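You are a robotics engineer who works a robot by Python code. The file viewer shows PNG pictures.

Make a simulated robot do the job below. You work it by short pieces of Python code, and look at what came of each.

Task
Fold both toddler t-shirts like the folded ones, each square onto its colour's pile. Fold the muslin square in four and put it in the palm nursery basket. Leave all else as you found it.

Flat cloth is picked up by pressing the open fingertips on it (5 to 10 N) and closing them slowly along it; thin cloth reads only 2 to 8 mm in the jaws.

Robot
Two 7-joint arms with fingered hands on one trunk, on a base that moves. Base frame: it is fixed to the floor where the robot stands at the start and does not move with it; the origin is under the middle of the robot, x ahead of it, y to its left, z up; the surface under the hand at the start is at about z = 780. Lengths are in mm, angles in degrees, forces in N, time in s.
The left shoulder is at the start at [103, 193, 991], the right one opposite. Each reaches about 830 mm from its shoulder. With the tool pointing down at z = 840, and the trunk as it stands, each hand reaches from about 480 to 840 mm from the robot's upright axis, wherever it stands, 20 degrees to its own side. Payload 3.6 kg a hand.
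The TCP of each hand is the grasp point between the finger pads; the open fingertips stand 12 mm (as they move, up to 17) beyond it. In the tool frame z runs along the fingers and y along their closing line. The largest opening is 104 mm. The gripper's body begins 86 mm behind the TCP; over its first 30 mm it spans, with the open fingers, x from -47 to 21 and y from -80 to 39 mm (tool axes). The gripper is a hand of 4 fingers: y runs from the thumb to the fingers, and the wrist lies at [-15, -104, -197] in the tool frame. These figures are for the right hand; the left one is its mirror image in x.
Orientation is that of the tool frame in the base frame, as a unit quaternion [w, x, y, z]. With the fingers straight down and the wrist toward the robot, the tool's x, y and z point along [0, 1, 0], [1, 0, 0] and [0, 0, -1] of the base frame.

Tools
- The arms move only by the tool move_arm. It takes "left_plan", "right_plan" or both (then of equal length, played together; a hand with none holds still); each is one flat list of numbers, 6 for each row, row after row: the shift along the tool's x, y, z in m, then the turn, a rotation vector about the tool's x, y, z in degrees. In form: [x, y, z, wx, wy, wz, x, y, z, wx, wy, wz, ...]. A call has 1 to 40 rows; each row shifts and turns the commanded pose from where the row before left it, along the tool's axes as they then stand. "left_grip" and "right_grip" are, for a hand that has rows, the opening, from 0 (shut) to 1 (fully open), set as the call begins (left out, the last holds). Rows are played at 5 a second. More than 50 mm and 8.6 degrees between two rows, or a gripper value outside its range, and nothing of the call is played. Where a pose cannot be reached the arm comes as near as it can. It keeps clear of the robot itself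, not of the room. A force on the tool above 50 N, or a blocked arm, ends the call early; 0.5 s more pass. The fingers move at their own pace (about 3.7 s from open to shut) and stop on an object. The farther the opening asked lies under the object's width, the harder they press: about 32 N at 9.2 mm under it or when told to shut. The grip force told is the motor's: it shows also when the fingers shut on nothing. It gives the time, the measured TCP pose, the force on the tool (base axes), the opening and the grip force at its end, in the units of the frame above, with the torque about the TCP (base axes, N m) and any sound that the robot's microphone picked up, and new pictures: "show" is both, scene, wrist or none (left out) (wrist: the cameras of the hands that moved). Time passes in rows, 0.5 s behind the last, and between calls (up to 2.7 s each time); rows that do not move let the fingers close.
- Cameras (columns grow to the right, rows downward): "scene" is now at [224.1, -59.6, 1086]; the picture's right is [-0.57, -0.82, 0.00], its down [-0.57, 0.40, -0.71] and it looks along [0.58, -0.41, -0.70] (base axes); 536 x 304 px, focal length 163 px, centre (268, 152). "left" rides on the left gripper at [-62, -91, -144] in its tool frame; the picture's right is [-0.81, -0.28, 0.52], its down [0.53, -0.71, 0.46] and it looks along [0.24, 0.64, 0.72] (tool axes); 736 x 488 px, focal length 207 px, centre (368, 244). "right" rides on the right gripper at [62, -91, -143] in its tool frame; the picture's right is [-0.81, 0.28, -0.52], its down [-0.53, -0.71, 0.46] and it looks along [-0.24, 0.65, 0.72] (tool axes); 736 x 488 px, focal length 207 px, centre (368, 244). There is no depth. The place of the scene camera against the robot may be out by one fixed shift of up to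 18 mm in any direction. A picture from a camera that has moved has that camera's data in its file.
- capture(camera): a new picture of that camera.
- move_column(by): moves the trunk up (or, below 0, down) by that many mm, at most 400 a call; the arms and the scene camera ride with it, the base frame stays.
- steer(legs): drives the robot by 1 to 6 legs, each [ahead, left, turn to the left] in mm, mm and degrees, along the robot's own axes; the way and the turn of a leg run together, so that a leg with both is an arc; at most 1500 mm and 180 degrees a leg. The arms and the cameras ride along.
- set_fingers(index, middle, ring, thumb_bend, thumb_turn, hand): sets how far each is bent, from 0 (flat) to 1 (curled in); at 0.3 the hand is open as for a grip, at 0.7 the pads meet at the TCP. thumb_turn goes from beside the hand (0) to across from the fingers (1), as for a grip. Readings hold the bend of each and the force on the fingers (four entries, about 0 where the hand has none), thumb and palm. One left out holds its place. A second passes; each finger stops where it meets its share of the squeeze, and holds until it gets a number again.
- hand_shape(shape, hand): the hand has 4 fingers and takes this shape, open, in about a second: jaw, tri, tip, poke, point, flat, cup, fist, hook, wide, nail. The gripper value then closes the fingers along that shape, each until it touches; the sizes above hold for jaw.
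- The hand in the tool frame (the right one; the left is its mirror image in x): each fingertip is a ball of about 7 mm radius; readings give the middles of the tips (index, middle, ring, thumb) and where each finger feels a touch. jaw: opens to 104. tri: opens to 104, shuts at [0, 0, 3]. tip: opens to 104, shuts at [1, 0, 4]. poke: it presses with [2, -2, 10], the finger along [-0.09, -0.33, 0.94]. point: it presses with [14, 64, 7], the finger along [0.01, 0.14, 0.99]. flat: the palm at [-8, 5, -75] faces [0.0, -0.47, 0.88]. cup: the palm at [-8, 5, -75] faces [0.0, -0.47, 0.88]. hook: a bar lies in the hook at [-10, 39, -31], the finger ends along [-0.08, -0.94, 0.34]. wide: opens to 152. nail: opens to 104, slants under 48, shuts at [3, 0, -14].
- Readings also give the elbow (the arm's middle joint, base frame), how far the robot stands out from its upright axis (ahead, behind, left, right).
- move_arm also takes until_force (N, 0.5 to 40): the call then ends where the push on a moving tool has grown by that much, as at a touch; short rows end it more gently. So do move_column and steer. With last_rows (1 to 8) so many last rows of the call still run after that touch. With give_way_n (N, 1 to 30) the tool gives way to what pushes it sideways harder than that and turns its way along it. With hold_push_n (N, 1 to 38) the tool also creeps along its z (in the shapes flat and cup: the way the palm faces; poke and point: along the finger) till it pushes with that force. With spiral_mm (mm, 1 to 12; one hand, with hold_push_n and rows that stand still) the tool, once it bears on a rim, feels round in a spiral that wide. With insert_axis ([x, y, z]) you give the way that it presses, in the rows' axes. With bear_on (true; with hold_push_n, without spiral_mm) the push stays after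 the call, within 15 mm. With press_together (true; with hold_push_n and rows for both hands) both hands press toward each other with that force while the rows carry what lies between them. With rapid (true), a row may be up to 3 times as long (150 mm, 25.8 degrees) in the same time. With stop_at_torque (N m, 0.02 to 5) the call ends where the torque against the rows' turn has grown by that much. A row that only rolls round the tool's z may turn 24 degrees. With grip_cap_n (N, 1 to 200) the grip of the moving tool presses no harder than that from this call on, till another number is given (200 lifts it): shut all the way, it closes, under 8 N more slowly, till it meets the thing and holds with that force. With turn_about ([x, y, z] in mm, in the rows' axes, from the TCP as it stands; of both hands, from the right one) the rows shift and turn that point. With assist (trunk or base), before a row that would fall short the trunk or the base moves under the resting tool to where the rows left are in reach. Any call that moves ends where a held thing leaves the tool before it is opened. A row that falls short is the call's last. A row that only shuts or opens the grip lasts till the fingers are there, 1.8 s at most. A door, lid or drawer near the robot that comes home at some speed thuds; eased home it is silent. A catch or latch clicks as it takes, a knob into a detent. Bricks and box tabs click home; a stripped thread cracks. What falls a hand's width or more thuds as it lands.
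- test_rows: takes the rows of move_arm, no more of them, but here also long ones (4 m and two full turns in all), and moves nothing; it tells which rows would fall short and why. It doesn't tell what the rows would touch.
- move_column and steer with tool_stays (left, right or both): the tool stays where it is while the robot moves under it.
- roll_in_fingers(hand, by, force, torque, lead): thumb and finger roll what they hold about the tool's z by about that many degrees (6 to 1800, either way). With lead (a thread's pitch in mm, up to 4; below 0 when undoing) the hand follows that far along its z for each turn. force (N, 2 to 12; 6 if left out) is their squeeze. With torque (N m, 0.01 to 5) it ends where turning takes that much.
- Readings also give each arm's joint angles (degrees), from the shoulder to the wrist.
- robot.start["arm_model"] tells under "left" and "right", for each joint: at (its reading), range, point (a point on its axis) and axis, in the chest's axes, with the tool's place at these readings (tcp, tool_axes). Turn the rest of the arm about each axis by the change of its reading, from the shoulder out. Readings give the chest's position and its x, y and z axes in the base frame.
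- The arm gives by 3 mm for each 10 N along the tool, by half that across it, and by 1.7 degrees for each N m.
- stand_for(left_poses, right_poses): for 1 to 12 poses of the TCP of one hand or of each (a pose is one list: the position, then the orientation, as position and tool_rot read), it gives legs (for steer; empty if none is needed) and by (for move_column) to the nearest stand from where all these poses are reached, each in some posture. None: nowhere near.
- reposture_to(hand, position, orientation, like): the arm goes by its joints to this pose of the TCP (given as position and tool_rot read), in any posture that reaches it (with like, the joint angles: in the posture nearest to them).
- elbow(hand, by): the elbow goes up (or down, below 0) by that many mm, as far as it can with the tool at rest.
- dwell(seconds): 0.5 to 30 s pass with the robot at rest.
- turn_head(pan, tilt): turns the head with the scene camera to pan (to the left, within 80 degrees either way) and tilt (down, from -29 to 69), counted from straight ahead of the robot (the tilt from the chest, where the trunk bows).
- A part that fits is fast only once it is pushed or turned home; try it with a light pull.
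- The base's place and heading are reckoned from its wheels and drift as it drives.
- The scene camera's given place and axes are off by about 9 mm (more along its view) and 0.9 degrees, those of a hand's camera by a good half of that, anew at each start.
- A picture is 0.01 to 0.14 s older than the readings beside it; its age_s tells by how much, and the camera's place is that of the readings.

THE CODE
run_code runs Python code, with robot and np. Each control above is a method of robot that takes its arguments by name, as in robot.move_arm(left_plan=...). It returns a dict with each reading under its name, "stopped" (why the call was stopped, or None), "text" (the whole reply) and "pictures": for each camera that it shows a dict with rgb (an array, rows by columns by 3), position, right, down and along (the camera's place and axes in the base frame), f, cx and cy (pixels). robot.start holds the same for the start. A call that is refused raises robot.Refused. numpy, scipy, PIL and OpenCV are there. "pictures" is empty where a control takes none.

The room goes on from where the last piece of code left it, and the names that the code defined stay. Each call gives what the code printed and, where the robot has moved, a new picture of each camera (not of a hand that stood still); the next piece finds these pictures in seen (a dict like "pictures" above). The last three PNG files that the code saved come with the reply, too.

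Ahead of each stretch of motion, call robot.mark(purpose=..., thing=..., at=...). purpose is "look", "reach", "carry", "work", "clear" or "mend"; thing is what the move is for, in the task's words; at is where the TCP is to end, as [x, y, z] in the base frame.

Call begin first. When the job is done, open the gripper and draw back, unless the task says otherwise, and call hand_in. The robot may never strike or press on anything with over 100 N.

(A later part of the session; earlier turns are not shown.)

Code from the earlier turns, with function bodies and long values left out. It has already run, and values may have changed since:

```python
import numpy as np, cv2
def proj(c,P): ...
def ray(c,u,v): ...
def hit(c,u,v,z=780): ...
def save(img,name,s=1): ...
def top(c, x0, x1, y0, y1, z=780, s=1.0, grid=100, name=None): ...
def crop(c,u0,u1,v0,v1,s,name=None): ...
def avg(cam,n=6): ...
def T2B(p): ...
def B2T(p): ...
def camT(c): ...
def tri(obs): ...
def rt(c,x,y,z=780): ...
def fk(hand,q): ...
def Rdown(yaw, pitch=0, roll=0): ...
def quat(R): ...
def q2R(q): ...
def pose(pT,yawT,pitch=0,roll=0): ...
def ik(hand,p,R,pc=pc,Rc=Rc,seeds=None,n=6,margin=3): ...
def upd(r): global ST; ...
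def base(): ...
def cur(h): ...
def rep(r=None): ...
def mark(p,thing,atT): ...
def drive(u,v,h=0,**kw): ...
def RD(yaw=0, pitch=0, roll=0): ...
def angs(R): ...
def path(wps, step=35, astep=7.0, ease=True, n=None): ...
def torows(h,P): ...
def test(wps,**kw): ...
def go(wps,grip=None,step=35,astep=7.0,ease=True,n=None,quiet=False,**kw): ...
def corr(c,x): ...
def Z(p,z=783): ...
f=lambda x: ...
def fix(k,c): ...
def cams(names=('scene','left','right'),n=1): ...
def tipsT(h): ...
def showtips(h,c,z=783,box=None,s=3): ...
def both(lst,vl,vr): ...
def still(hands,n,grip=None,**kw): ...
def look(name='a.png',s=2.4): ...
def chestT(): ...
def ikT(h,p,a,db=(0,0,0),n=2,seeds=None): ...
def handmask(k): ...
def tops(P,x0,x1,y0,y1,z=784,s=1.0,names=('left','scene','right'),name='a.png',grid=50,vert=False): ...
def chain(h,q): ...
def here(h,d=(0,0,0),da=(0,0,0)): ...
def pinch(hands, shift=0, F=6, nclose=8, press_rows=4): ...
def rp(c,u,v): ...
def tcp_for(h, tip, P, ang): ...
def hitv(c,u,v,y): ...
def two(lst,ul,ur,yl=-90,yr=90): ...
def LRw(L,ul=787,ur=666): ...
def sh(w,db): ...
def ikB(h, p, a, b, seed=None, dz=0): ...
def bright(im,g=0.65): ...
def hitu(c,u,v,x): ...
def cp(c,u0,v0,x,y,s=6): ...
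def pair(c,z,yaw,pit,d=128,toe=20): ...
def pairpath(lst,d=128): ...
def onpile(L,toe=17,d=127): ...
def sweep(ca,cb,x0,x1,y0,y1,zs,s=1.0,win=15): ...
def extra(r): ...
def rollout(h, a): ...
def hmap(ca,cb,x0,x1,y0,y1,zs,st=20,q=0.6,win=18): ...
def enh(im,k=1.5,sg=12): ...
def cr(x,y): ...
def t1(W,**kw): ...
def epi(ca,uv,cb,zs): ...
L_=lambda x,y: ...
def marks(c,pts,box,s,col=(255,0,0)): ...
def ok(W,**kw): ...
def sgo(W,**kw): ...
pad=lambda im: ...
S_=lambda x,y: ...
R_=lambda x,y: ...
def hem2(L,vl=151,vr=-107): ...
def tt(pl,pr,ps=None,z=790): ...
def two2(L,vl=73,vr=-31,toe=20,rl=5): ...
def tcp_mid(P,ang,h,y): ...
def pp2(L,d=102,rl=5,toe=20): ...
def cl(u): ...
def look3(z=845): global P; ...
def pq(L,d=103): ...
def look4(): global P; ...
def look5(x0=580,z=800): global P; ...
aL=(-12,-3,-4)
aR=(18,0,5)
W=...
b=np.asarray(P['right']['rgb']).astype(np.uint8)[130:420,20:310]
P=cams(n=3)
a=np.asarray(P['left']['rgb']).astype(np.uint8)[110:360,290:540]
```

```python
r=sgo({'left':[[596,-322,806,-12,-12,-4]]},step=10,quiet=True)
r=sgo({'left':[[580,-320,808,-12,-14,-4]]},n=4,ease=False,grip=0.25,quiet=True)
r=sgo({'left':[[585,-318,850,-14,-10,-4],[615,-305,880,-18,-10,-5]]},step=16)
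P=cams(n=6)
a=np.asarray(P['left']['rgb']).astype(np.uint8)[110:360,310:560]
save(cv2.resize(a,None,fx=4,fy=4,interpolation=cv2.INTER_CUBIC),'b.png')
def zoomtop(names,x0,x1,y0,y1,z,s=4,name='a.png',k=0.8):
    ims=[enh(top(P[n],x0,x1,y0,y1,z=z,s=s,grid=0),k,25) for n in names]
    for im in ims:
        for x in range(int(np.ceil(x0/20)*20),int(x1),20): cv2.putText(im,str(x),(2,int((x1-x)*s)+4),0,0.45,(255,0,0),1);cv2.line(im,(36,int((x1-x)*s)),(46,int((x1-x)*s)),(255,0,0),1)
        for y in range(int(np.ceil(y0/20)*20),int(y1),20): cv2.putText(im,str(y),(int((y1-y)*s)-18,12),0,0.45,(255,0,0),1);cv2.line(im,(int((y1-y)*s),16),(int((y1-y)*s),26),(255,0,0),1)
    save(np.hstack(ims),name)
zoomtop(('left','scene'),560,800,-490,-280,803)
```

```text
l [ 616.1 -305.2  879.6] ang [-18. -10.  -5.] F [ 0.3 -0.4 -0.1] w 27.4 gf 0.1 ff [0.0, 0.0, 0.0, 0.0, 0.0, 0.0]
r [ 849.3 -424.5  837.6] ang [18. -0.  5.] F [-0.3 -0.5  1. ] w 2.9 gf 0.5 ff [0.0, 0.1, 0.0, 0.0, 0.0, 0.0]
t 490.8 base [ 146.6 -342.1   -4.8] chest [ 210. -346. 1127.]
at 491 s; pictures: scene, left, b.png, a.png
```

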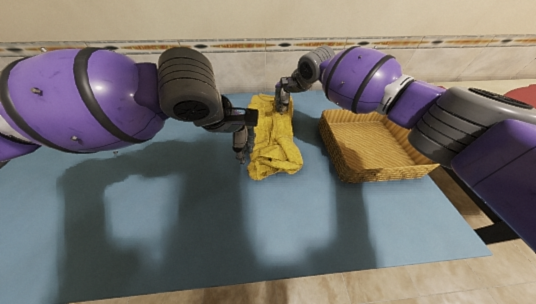

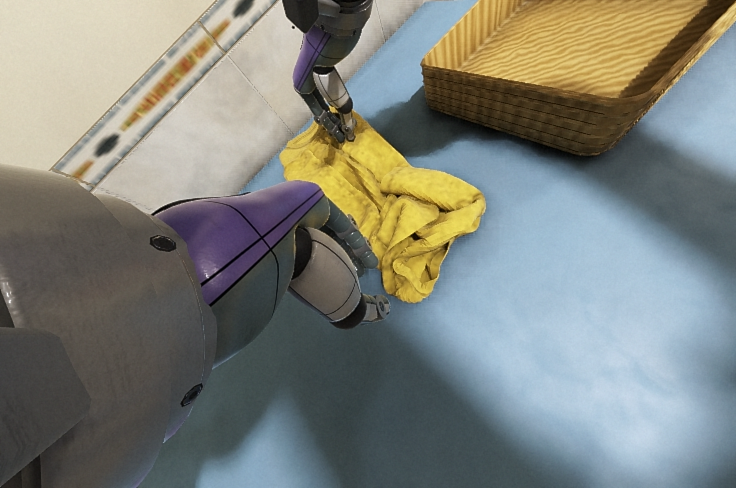

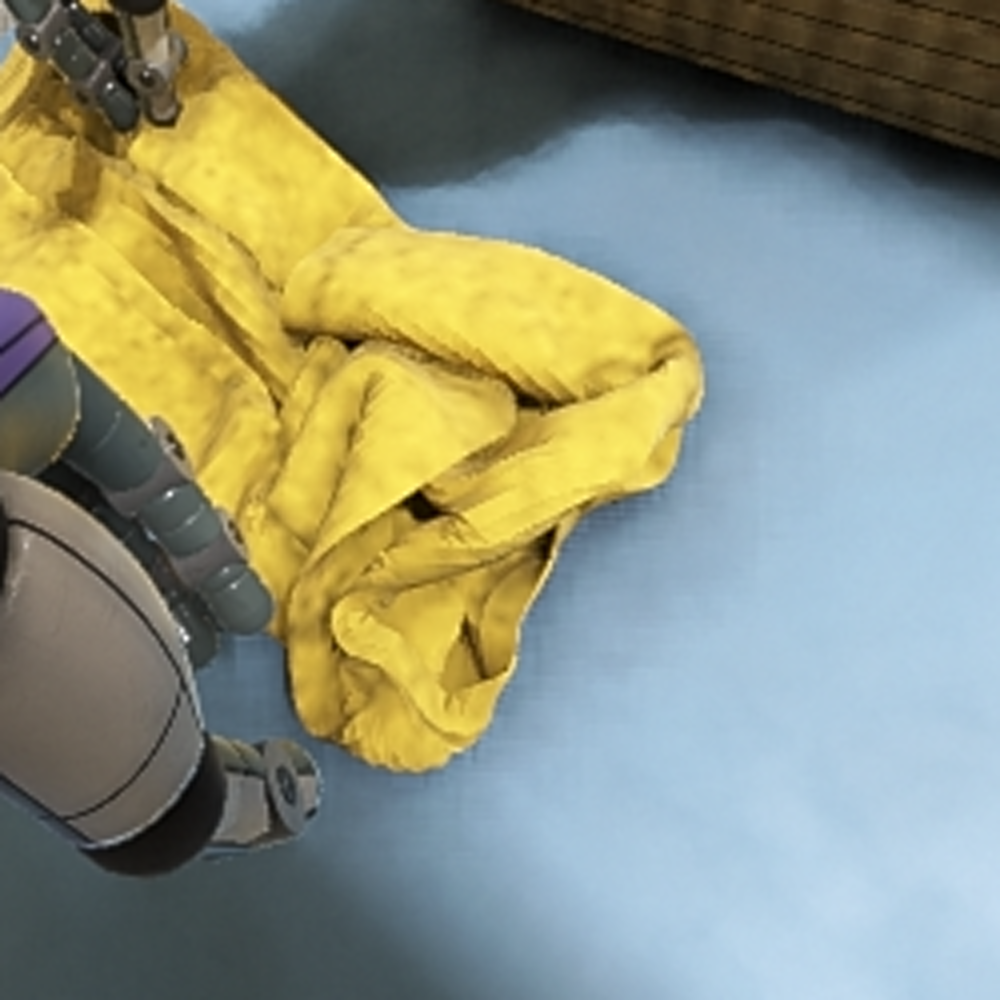

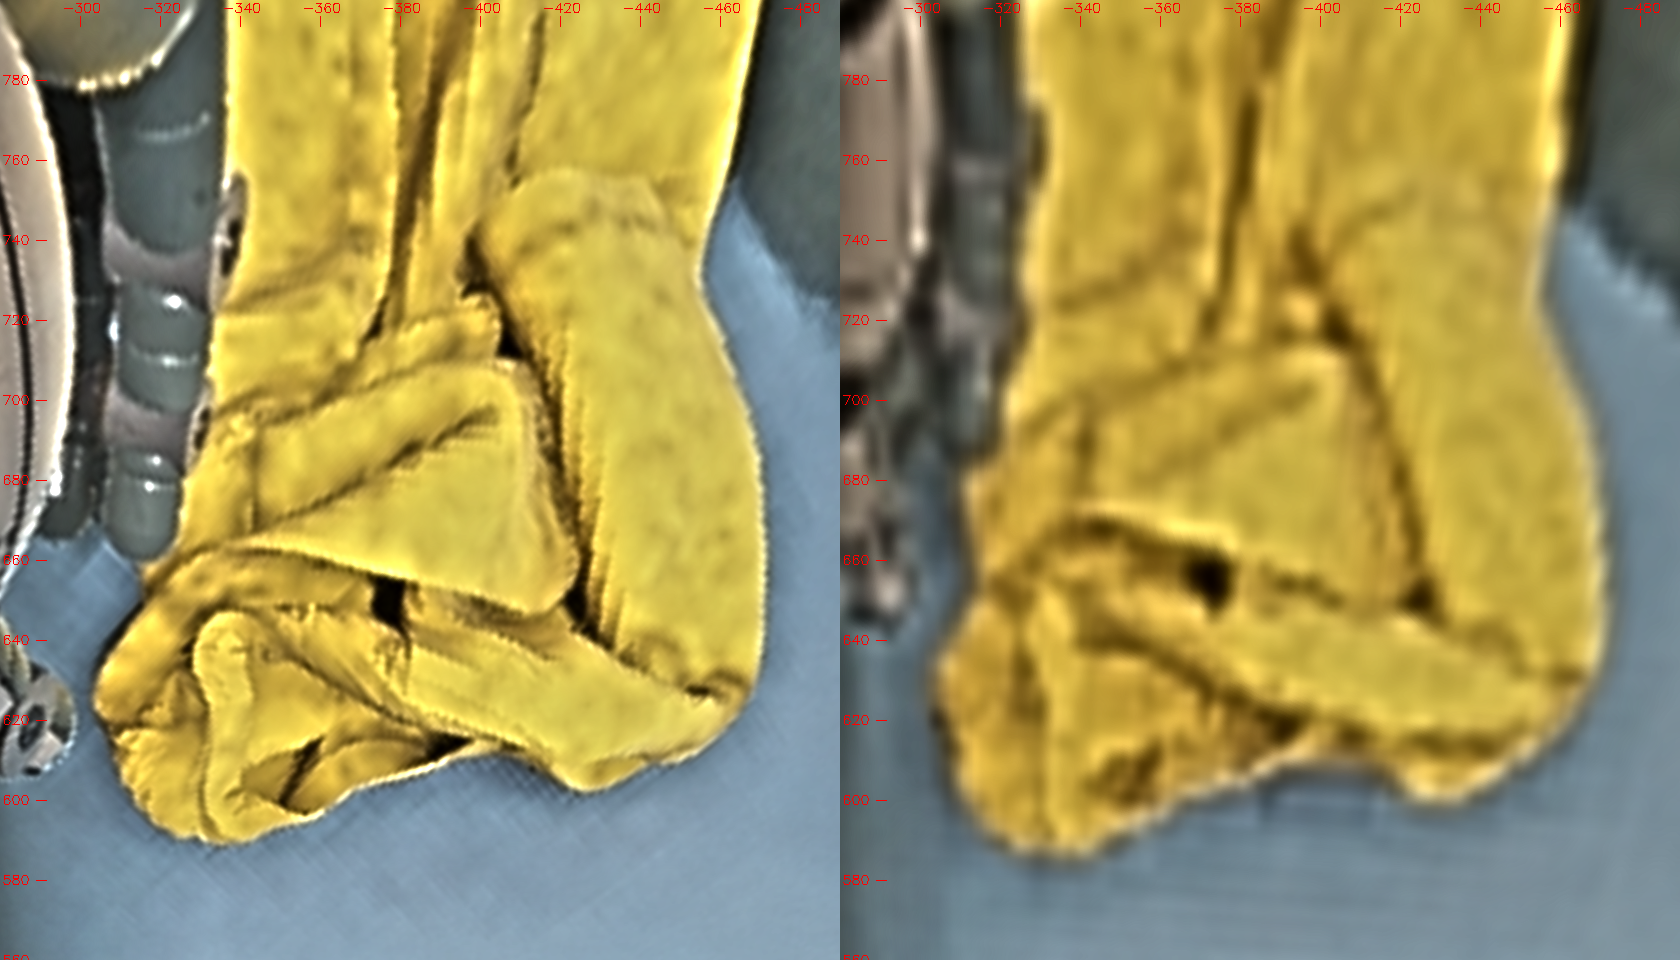

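```python
aL=(-12,0,-3)
r=sgo({'left':[[630,-328,845,*aL],[634,-335,818,*aL]]},step=16,quiet=True,grip=0.27)
r=go({'left':[here('left',(0,0,-22))]},step=3,until_force=1.5,ease=False)
r=pinch(['left'],shift=0,F=5,press_rows=3)
r=go({'left':[here('left',(-18,2,30),(0,-6,0))]},step=10)
P=cams(n=4)
a=np.asarray(P['left']['rgb']).astype(np.uint8)[130:360,300:530]
save(cv2.resize(a,None,fx=4.4,fy=4.4,interpolation=cv2.INTER_CUBIC),'b.png')
crop(P['scene'],225,325,100,200,10,'a.png');
```

```text
STOPPED: stopped in row 8 (left hand): the force on the tool changed by as much as was asked; the commanded pose now lies on the row's line, as far along as the tool got
l [ 633.7 -334.1  799. ] ang [-12.  -0.  -3.] F [0.  0.3 1.8] w 28.1 gf 0.1 ff [0.0, 0.0, 0.1, 0.0, 0.0, 0.0]
r [ 849.3 -424.5  837.6] ang [18.  0.  5.] F [ 0.1 -0.3  0.9] w 2.9 gf 0.7 ff [0.0, 0.0, 0.1, 0.0, 0.1, 0.1]
t 494.9 base [ 146.5 -342.1   -4.8] chest [ 210. -346. 1126.]
pressed [([634.0, -334.8, 797.8], 4.0)]
l [ 634.1 -334.7  797.4] ang [-12.  -0.  -3.] F [-0.1  0.2  5. ] w 0.0 gf 31.7 ff [0.1, 0.0, 0.0, 0.0, 0.0, 0.0]
r [ 849.2 -424.4  837.7] ang [18.  0.  5.] F [ 0.1 -0.1  0.8] w 2.9 gf 0.3 ff [0.0, 0.1, 0.1, 0.1, 0.0, 0.1]
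t 498.5 base [ 146.5 -342.1   -4.8] chest [ 210. -346. 1126.]
l [ 615.8 -332.6  824.9] ang [-12.  -6.  -3.] F [ 0.6 -0.7 -0.3] w 0.0 gf 32.3 ff [0.0, 0.0, 0.1, 0.0, 0.0, 0.0]
r [ 849.3 -424.5  837.6] ang [18. -0.  5.] F [-0.2 -0.   0.9] w 2.9 gf 0.5 ff [0.0, 0.0, 0.0, 0.1, 0.0, 0.0]
t 500.1 base [ 146.5 -342.1   -4.8] chest [ 210. -346. 1126.]
at 500 s; pictures: scene, left, b.png, a.png
```

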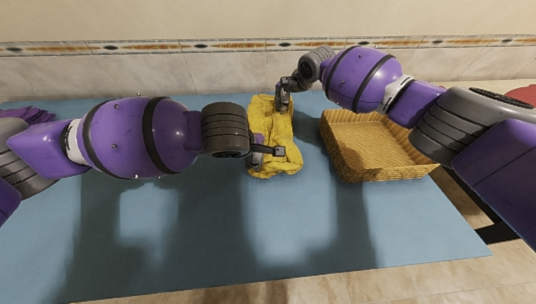

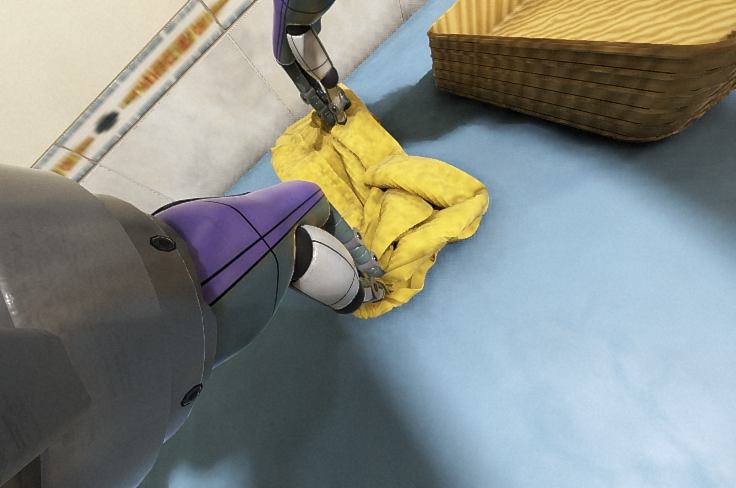

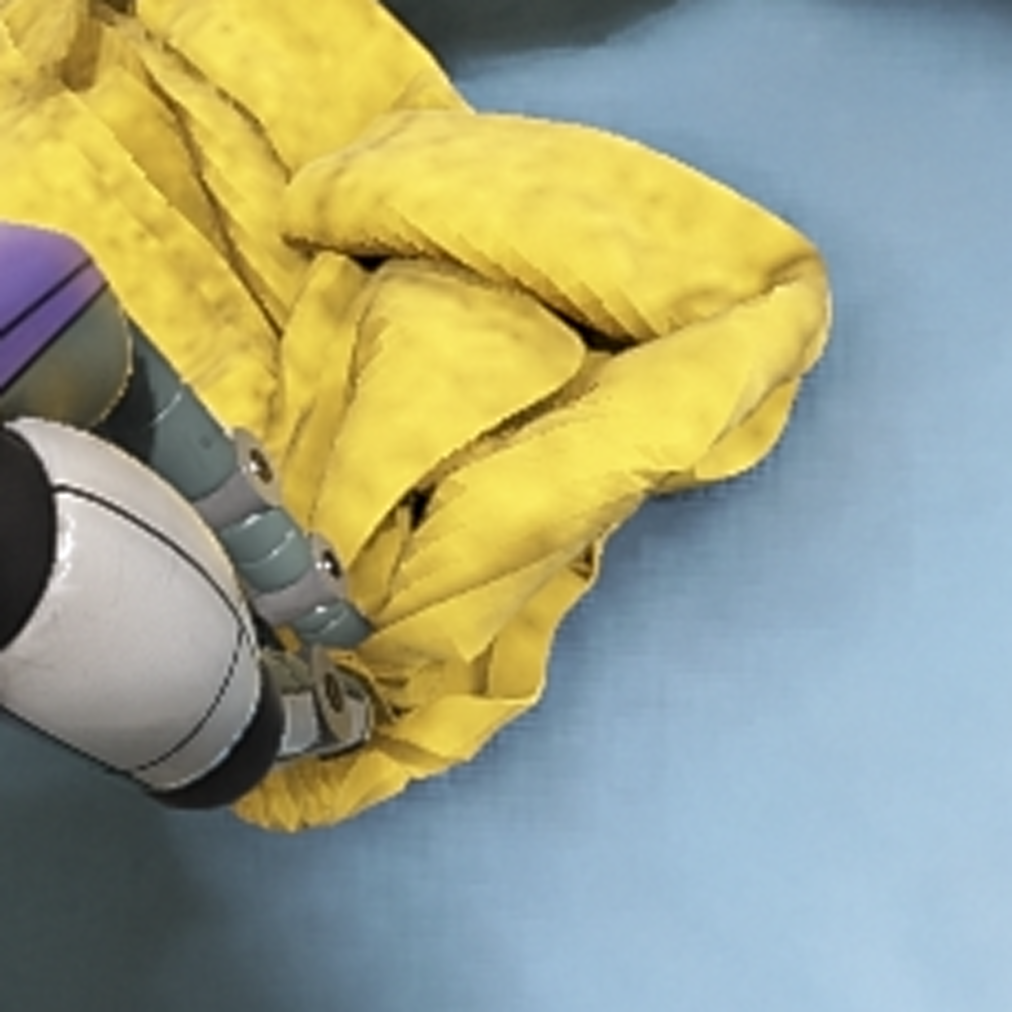

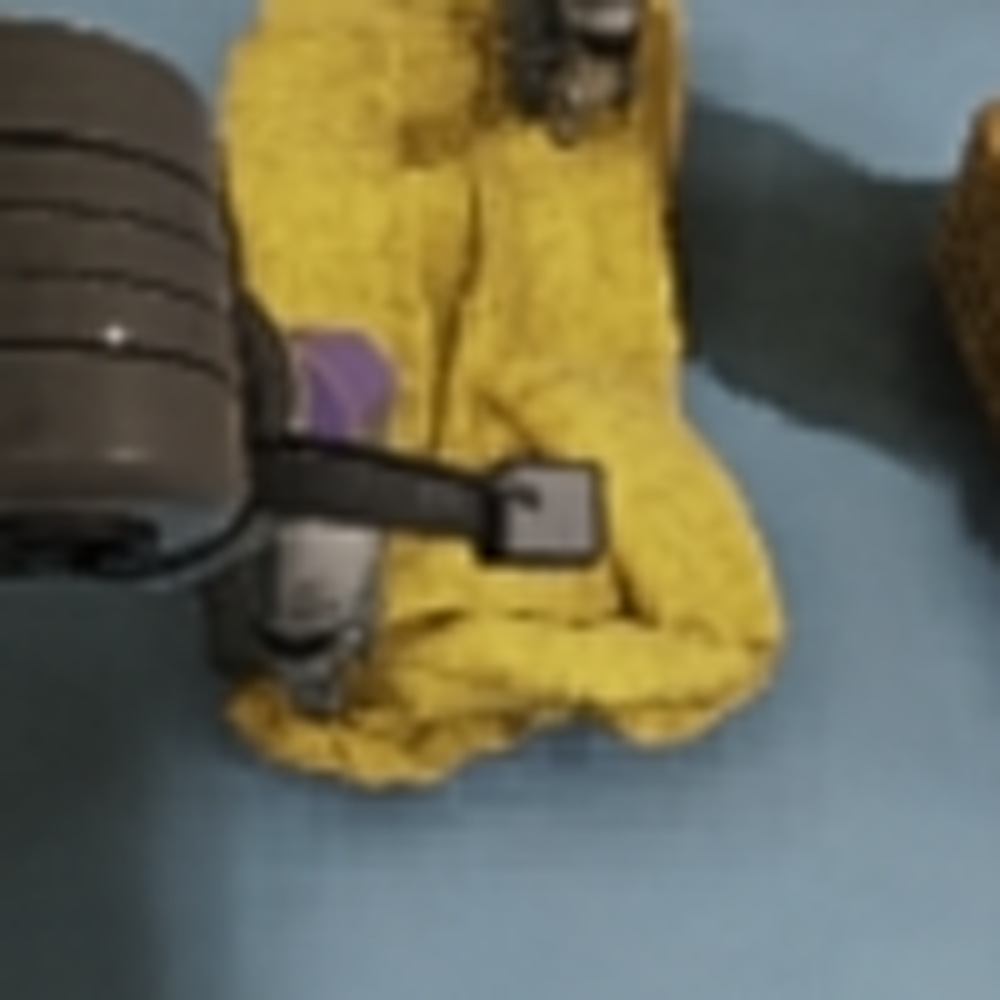

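```python
r=sgo({'left':[[590,-328,830,-12,-12,-3],[560,-325,818,-12,-18,-3]]},step=8,until_force=1.6)
P=cams(n=4)
a=np.asarray(P['left']['rgb']).astype(np.uint8)[110:340,300:530]
save(cv2.resize(a,None,fx=4.4,fy=4.4,interpolation=cv2.INTER_CUBIC),'b.png')
crop(P['scene'],225,325,100,200,10,'a.png');
```

```text
STOPPED: stopped in row 10 (left hand): the force on the tool changed by as much as was asked; the commanded pose now lies on the row's line, as far along as the tool got
l [ 563.8 -326.1  820.3] ang [-12. -17.  -3.] F [ 1.5 -0.6 -0.2] w 0.0 gf 32.0 ff [0.0, 0.0, 0.1, 0.0, 0.0, 0.0]
r [ 849.3 -424.5  838. ] ang [18. -0.  5.] F [-0.5  0.   0.4] w 2.9 gf 1.0 ff [0.0, 0.1, 0.0, 0.0, 0.0, 0.0]
t 503.4 base [ 146.5 -342.1   -4.8] chest [ 210. -346. 1126.]
at 503 s; pictures: scene, left, b.png, a.png
```

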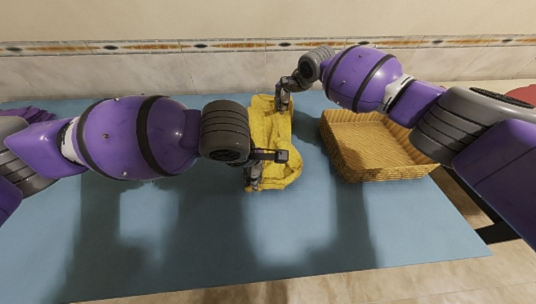

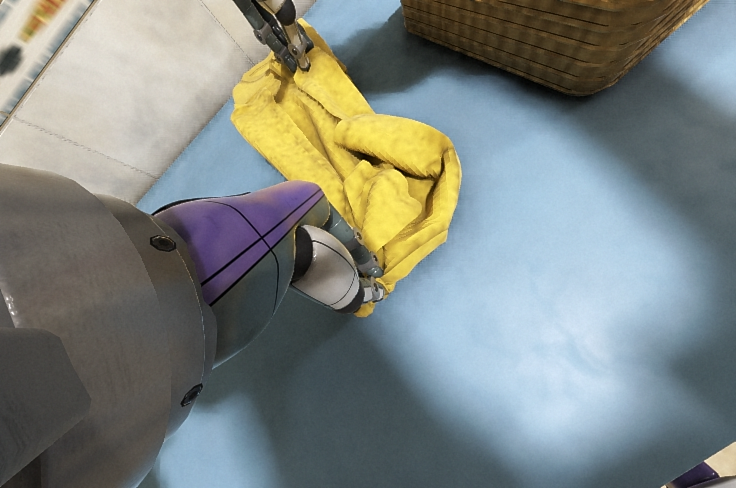

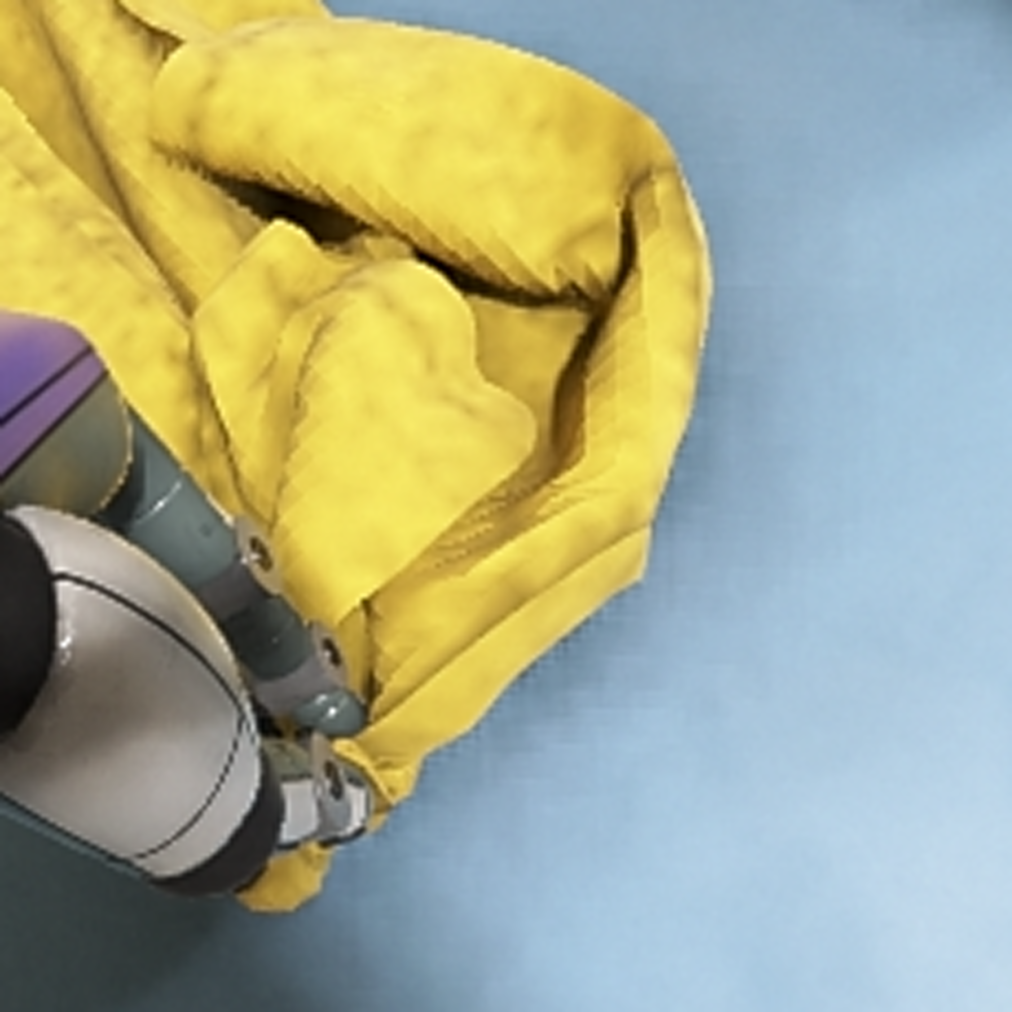

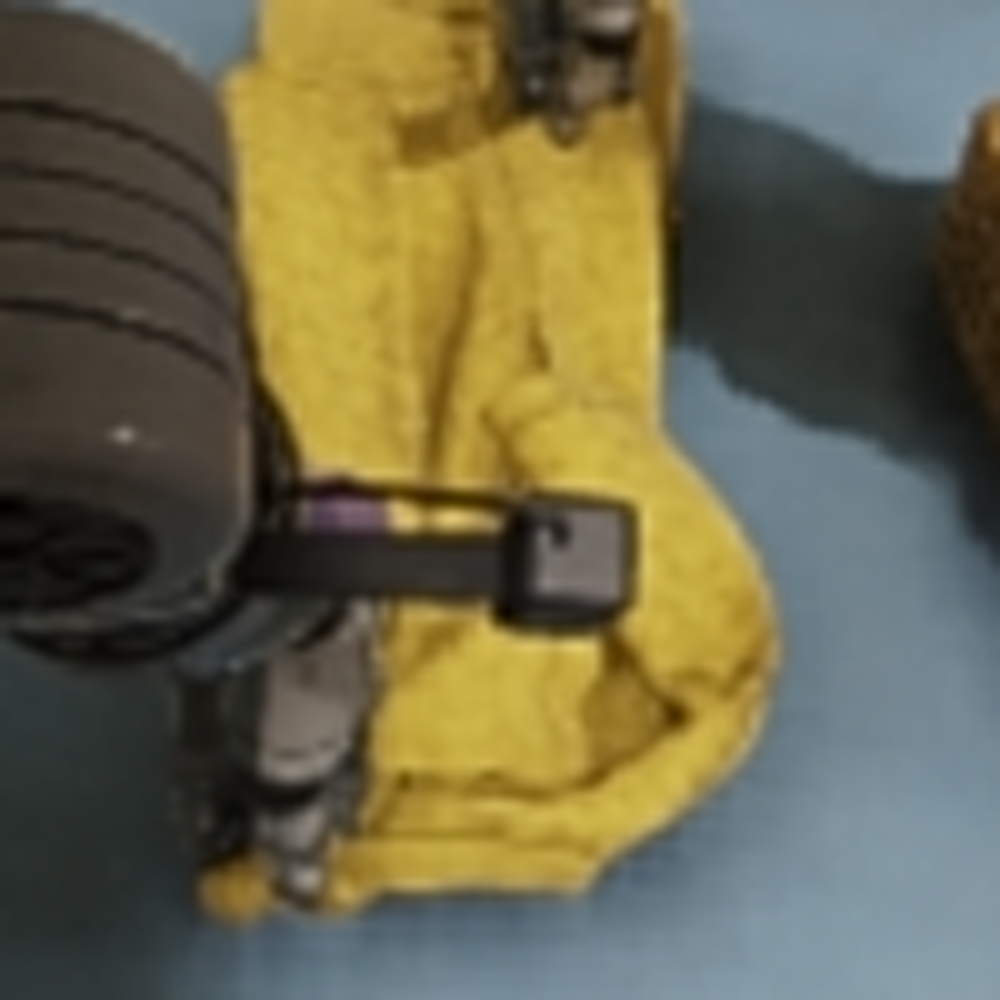

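```python
for b in (195,205,215):
    print(b,ikB('left',[570,-326,818],(-14,-22,-3),(b,-347,-4.8)),ikB('right',[975,-395,838],(10,10,3),(b,-347,-4.8)))
```

```text
195 (0, array([ 98.,  39., -81., 130.,  57., -92.,  80.]), array([ 545.,   -8., 1013.])) (0, array([110.,  -6., -82.,  18.,  71., -35.,  14.]), array([ 566., -509., 1059.]))
205 (0, array([100.,  39., -84., 132.,  58., -91.,  83.]), array([ 558.,   -7., 1022.])) (0, array([108.,   1., -77.,  33.,  57., -40.,  25.]), array([ 576., -546., 1047.]))
215 (0, array([ 121.,   37., -106.,  134.,   62.,  -76.,   94.]), array([ 588.,  -16., 1103.])) (0, array([108.,   5., -80.,  41.,  55., -41.,  32.]), array([ 585., -567., 1045.]))
at 503 s; pictures: none, as the robot has not moved
```

```python
mark('mend','yellow t-shirt',[880,-400,900])
r=still(['right'],3,grip=0.16)
r=sgo({'left':[[568,-326,819,-13,-20,-3],[573,-326,818,-14,-24,-3]],'right':[here('right',(0,0,25)),[850,-410,900,12,4,4]]},step=16,astep=5,quiet=True)
r=drive(207,-347,-4.8,tool_stays='left')
P=cams(n=4)
a=np.asarray(P['right']['rgb']).astype(np.uint8)[150:488,100:440]
save(cv2.resize(a,None,fx=3,fy=3,interpolation=cv2.INTER_CUBIC),'b.png')
zoomtop(('scene','right'),760,1020,-500,-280,830,s=3.6)
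```

```text
l [ 564.2 -325.2  820.5] ang [-12. -17.  -3.] F [ 1.2 -0.5 -0.3] w 0.0 gf 32.0 ff [0.1, 0.0, 0.0, 0.0, 0.0, 0.0]
r [ 849.3 -424.5  838. ] ang [18.  0.  5.] F [-0.1 -0.3  0.7] w 17.3 gf 0.0 ff [0.0, 0.1, 0.0, 0.1, 0.0, 0.1]
t 504.5 base [ 146.5 -342.1   -4.8] chest [ 210. -346. 1126.]
l [ 572.7 -326.2  817.4] ang [-14. -24.  -3.] F [ 0.8 -0.6 -0.3] w 0.0 gf 31.9 ff [0.0, 0.0, 0.1, 0.0, 0.0, 0.1]
r [ 909.8 -414.9  899.5] ang [12.  4.  4.] F [ 0.2 -0.6 -0.2] w 18.1 gf 0.1 ff [0.1, 0.0, 0.0, 0.0, 0.0, 0.1]
t 508.2 base [ 206.5 -346.3   -4.5] chest [ 270. -351. 1126.]
at 508 s; pictures: scene, right, left, b.png, a.png
```

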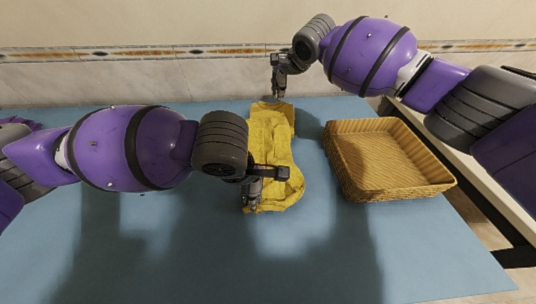

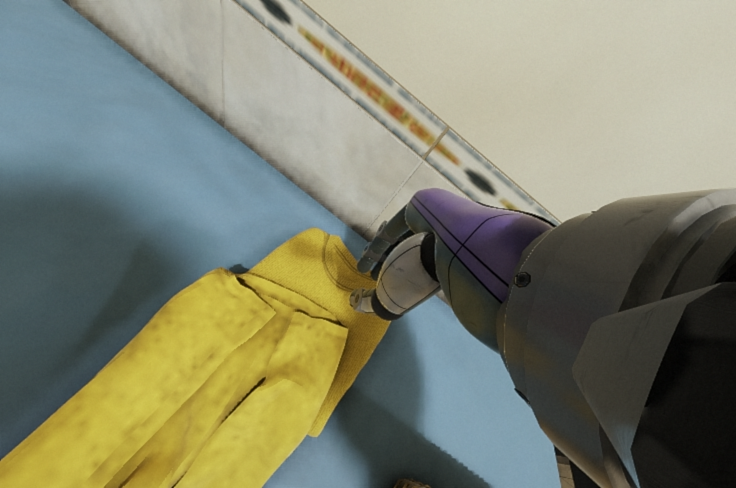

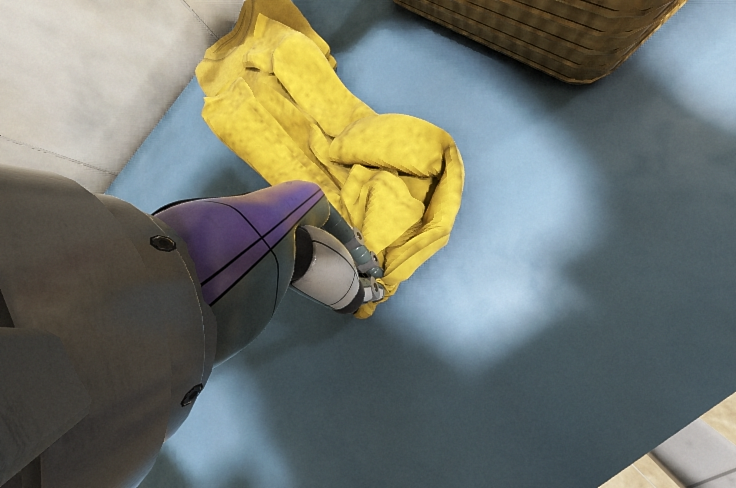

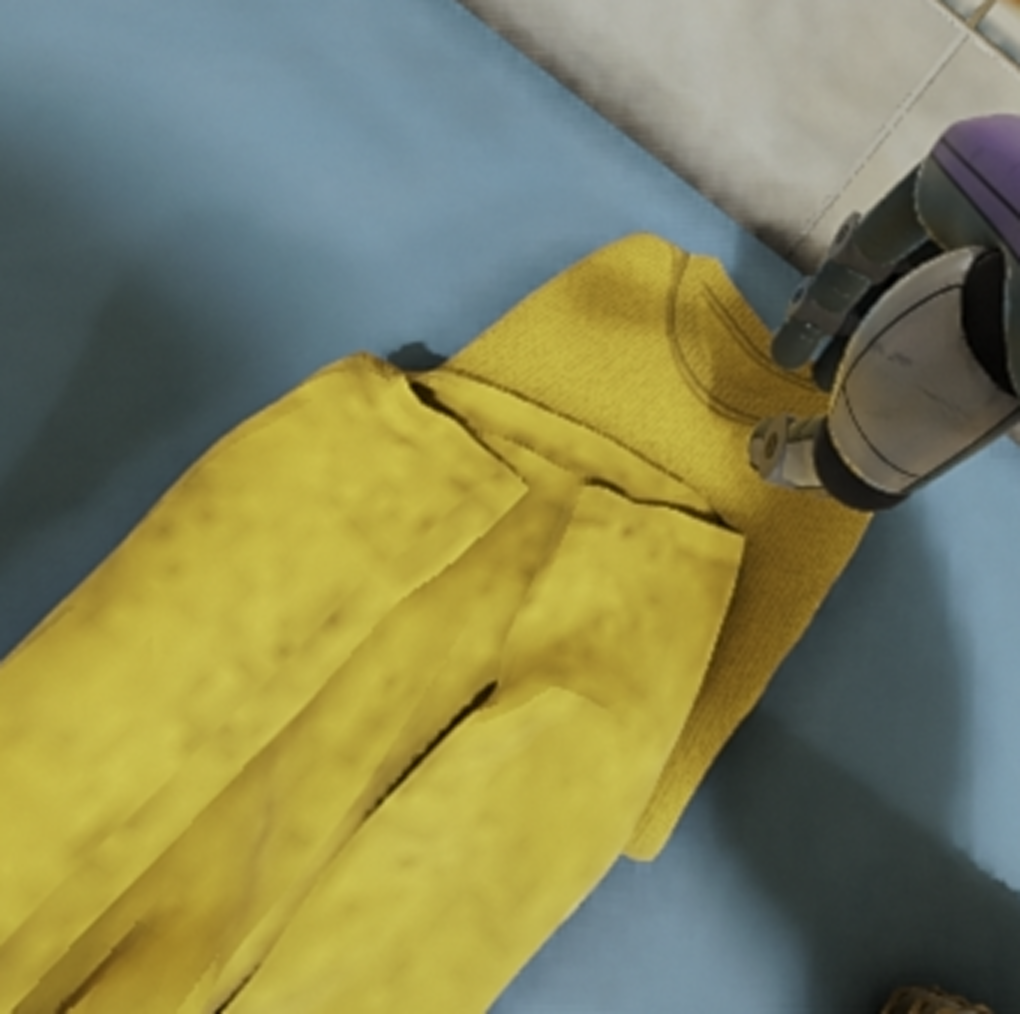

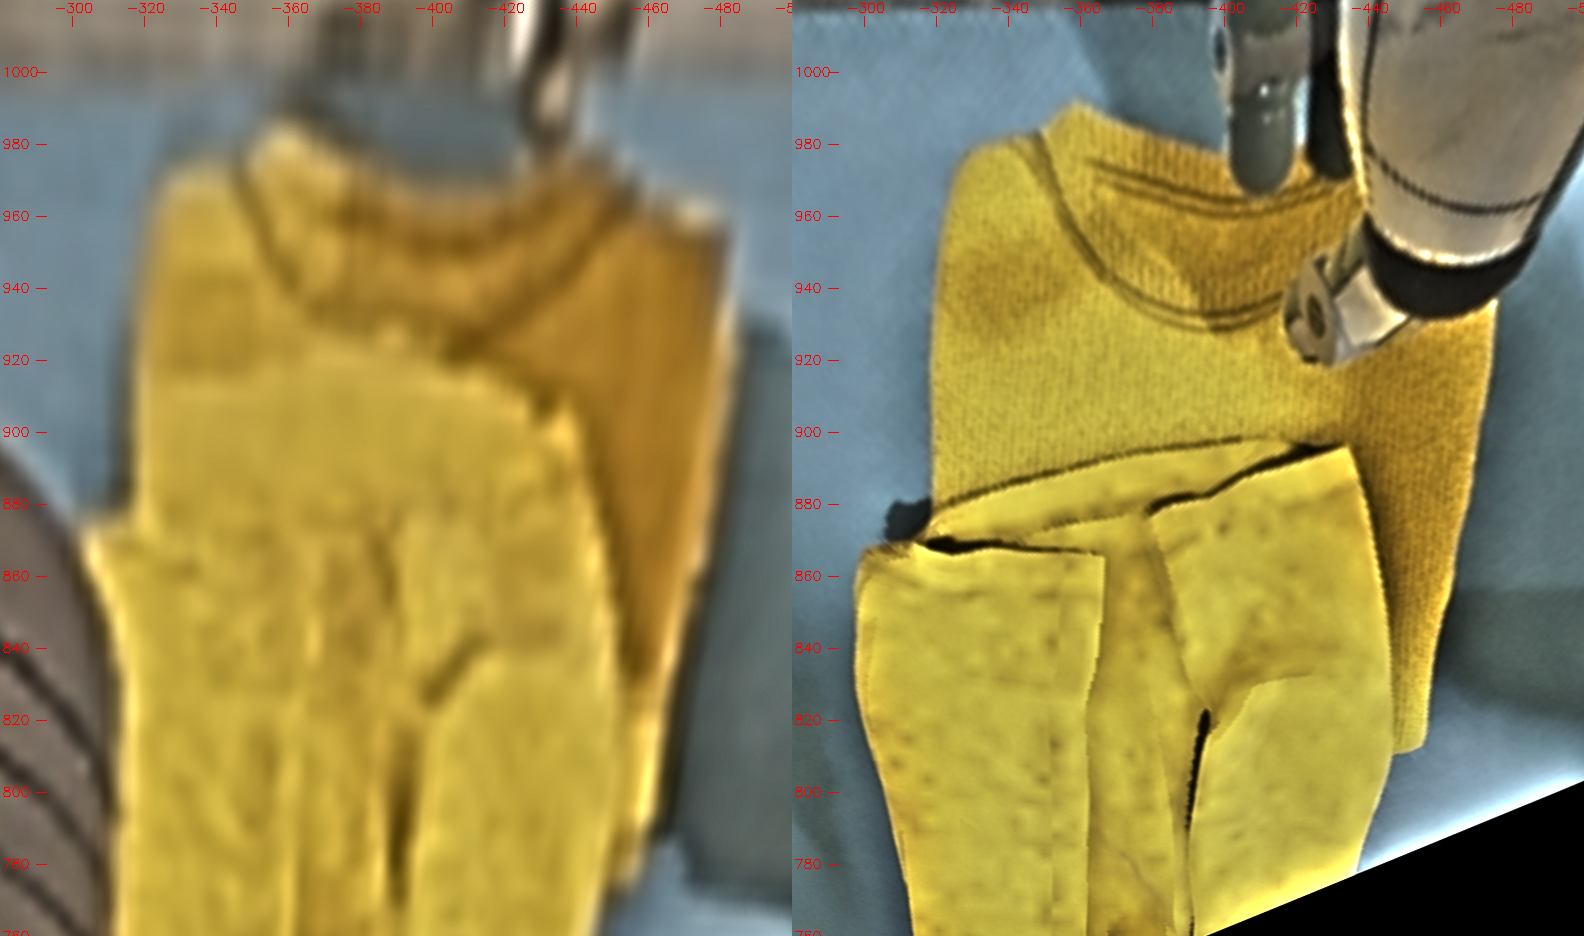

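```python
aR=(12,3,2)
mark('work','yellow t-shirt',[946,-383,838])
r=sgo({'right':[[862,-372,880,*aR],[843,-353,852,*aR]]},step=18,quiet=True,grip=0.1)
r=go({'right':[here('right',(0,0,-22))]},step=3,until_force=2,ease=False)
print(tipsT('right').round())
W={'left':[here('left',(52,-4,0),(0,6,0)),here('left',(103,-9,0),(0,12,0))],'right':[here('right',(52,-16,0),(-4,1,0)),here('right',(103,-30,0),(-8,3,0))]}
r=sgo(W,step=10,until_force=5)
print(tipsT('right').round())
P=cams(n=4)
a=np.asarray(P['right']['rgb']).astype(np.uint8)[120:488,0:440]
save(cv2.resize(a,None,fx=2.5,fy=2.5,interpolation=cv2.INTER_CUBIC),'b.png')
zoomtop(('scene','right'),760,1020,-500,-280,830,s=3.6)
```

```text
STOPPED: stopped in row 8 (right hand): the force on the tool changed by as much as was asked; the commanded pose now lies on the row's line, as far along as the tool got
l [ 571.9 -326.3  817.7] ang [-14. -24.  -4.] F [ 0.9 -0.4 -0.4] w 0.0 gf 31.6 ff [0.0, 0.1, 0.0, 0.0, 0.1, 0.1]
r [ 841.9 -353.2  836.9] ang [12.  3.  2.] F [ 0.3 -0.6  1.3] w 10.6 gf 0.0 ff [0.0, 0.0, 0.0, 0.1, 0.0, 0.0]
t 512.5 base [ 206.1 -346.3   -4.5] chest [ 269. -351. 1126.]
[[ 853. -345.  833.]
 [ 856. -361.  833.]
 [ 860. -378.  837.]
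 [ 829. -356.  833.]]
l [ 674.6 -334.9  818.2] ang [-14. -12.  -3.] F [-0.  -0.3  0.1] w 0.0 gf 31.9 ff [0.1, 0.0, 0.0, 0.1, 0.0, 0.1]
r [ 944.4 -382.7  837.3] ang [4. 6. 2.] F [-0.7  0.1  1.9] w 11.0 gf 0.0 ff [0.0, 0.0, 0.0, 0.0, 0.0, 0.1]
t 517.4 base [ 206.1 -346.2   -4.5] chest [ 269. -351. 1125.]
[[ 956. -376.  834.]
 [ 957. -392.  834.]
 [ 959. -410.  838.]
 [ 932. -384.  833.]]
at 518 s; pictures: scene, right, left, b.png, a.png
```

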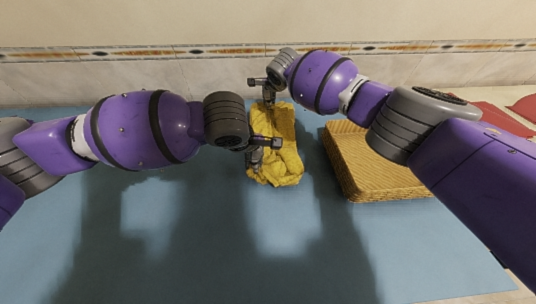

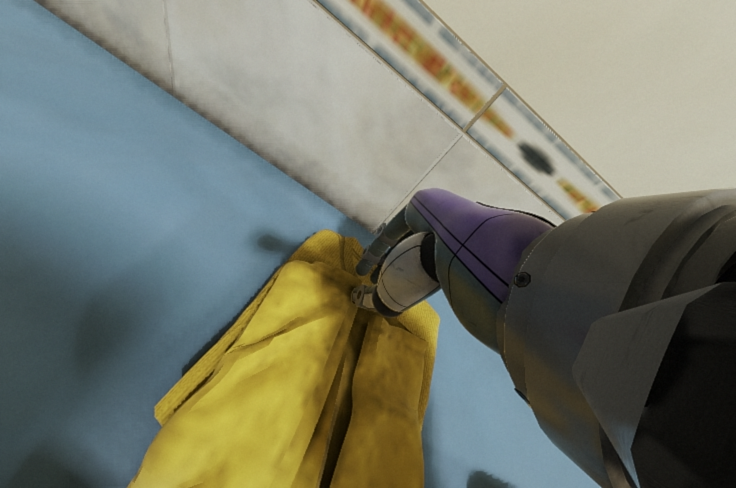

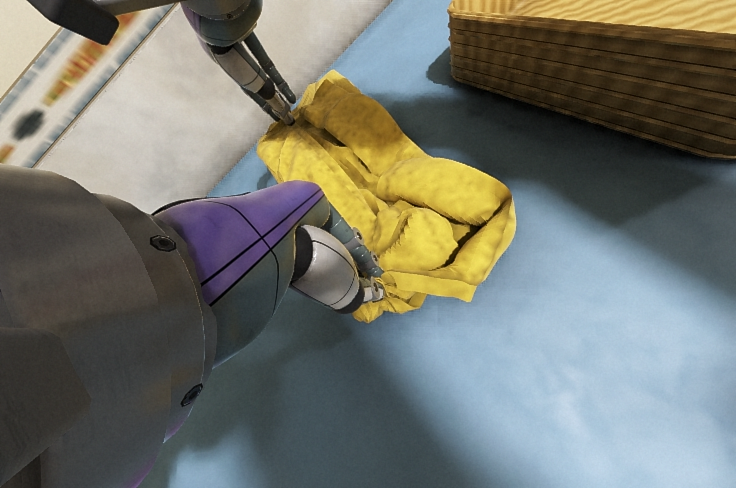

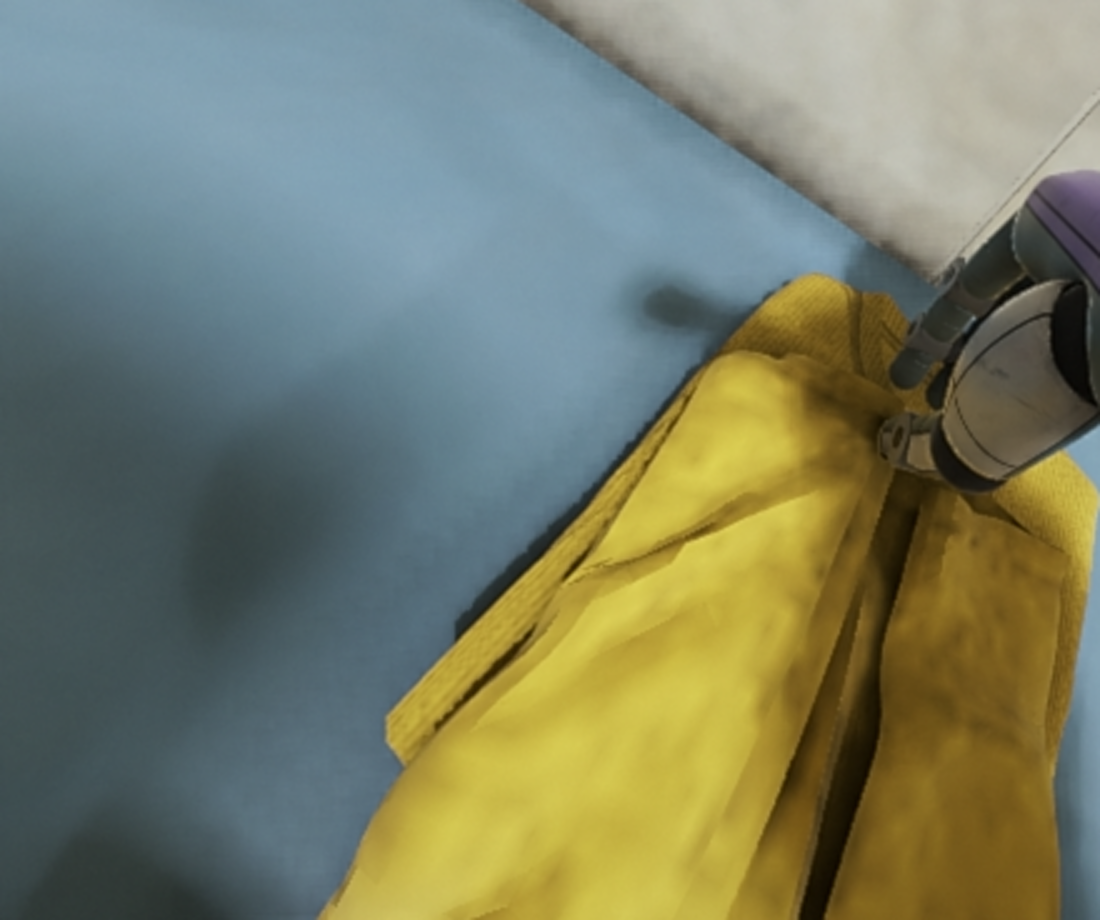

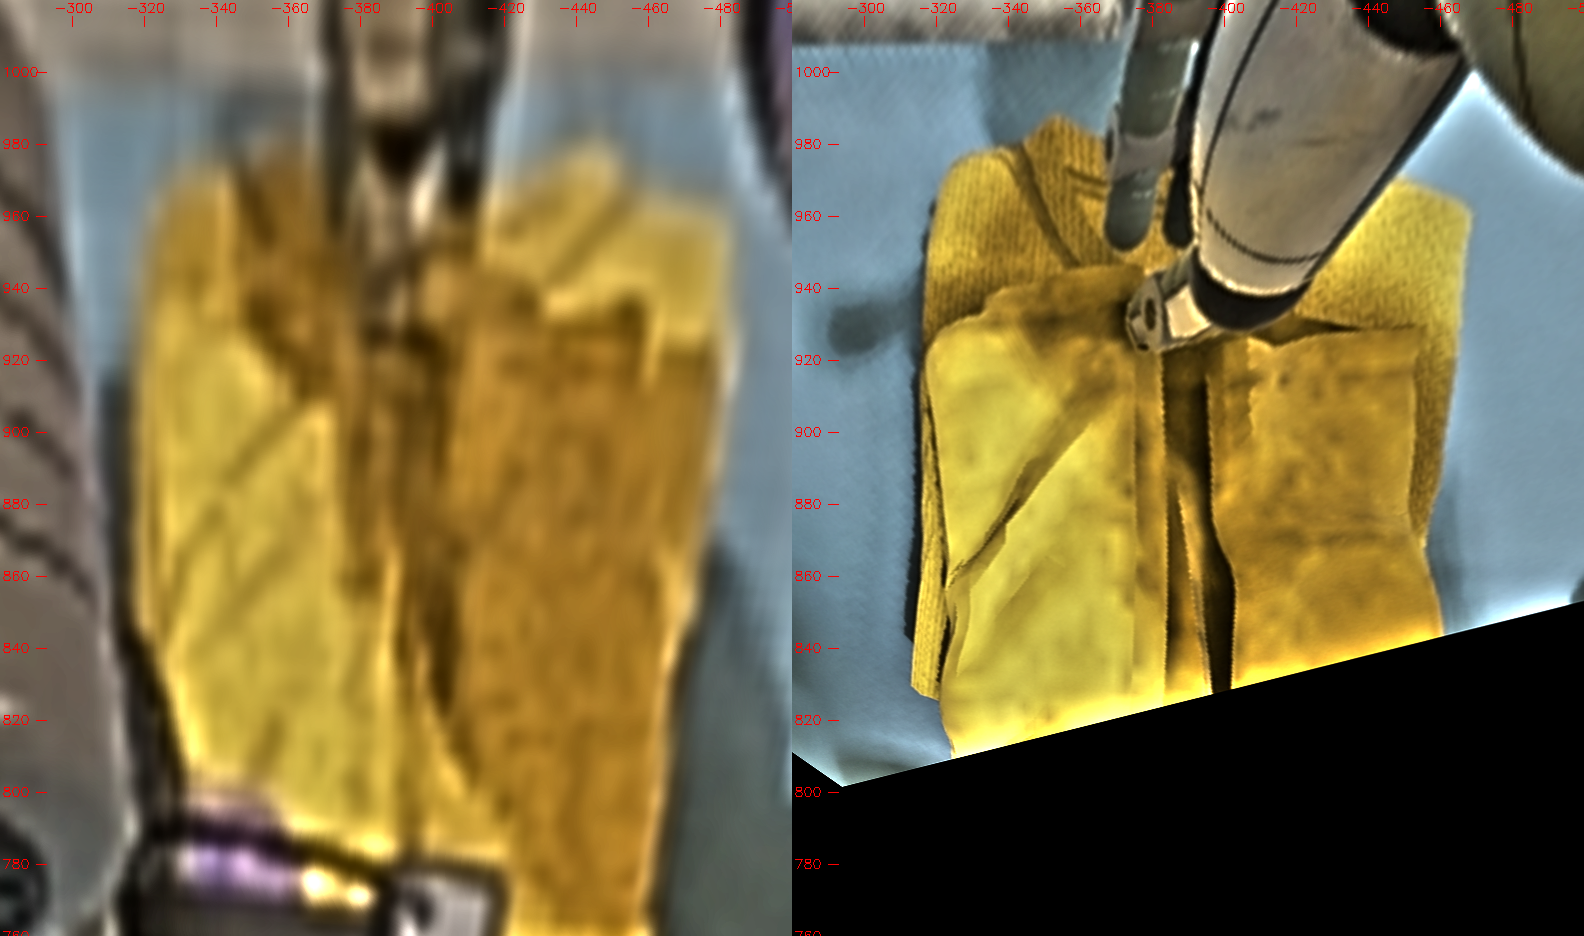

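```python
W={'right':[here('right',(16,-2,-0.5),(0,4,0)),here('right',(33,-4,-0.5),(0,7,0))]}
r=sgo(W,step=6,until_force=5)
print(tipsT('right').round())
P=cams(n=4)
a=np.asarray(P['left']['rgb']).astype(np.uint8)[50:340,240:530]
save(cv2.resize(a,None,fx=3.5,fy=3.5,interpolation=cv2.INTER_CUBIC),'b.png')
zoomtop(('scene','right'),760,1020,-500,-280,830,s=3.6)
```

```text
l [ 674.3 -335.   818.1] ang [-14. -12.  -3.] F [ 0.4 -0.3 -0.1] w 0.0 gf 32.7 ff [0.1, 0.0, 0.0, 0.0, 0.0, 0.1]
r [ 977.  -386.8  837.2] ang [ 4. 13.  2.] F [-2.  -0.3  2.5] w 11.2 gf 0.0 ff [0.1, 0.1, 0.0, 0.0, 0.0, 0.0]
t 519.8 base [ 206.1 -346.2   -4.5] chest [ 269. -351. 1125.]
[[ 989. -380.  836.]
 [ 990. -397.  835.]
 [ 992. -414.  839.]
 [ 965. -387.  831.]]
at 520 s; pictures: scene, right, b.png, a.png
```

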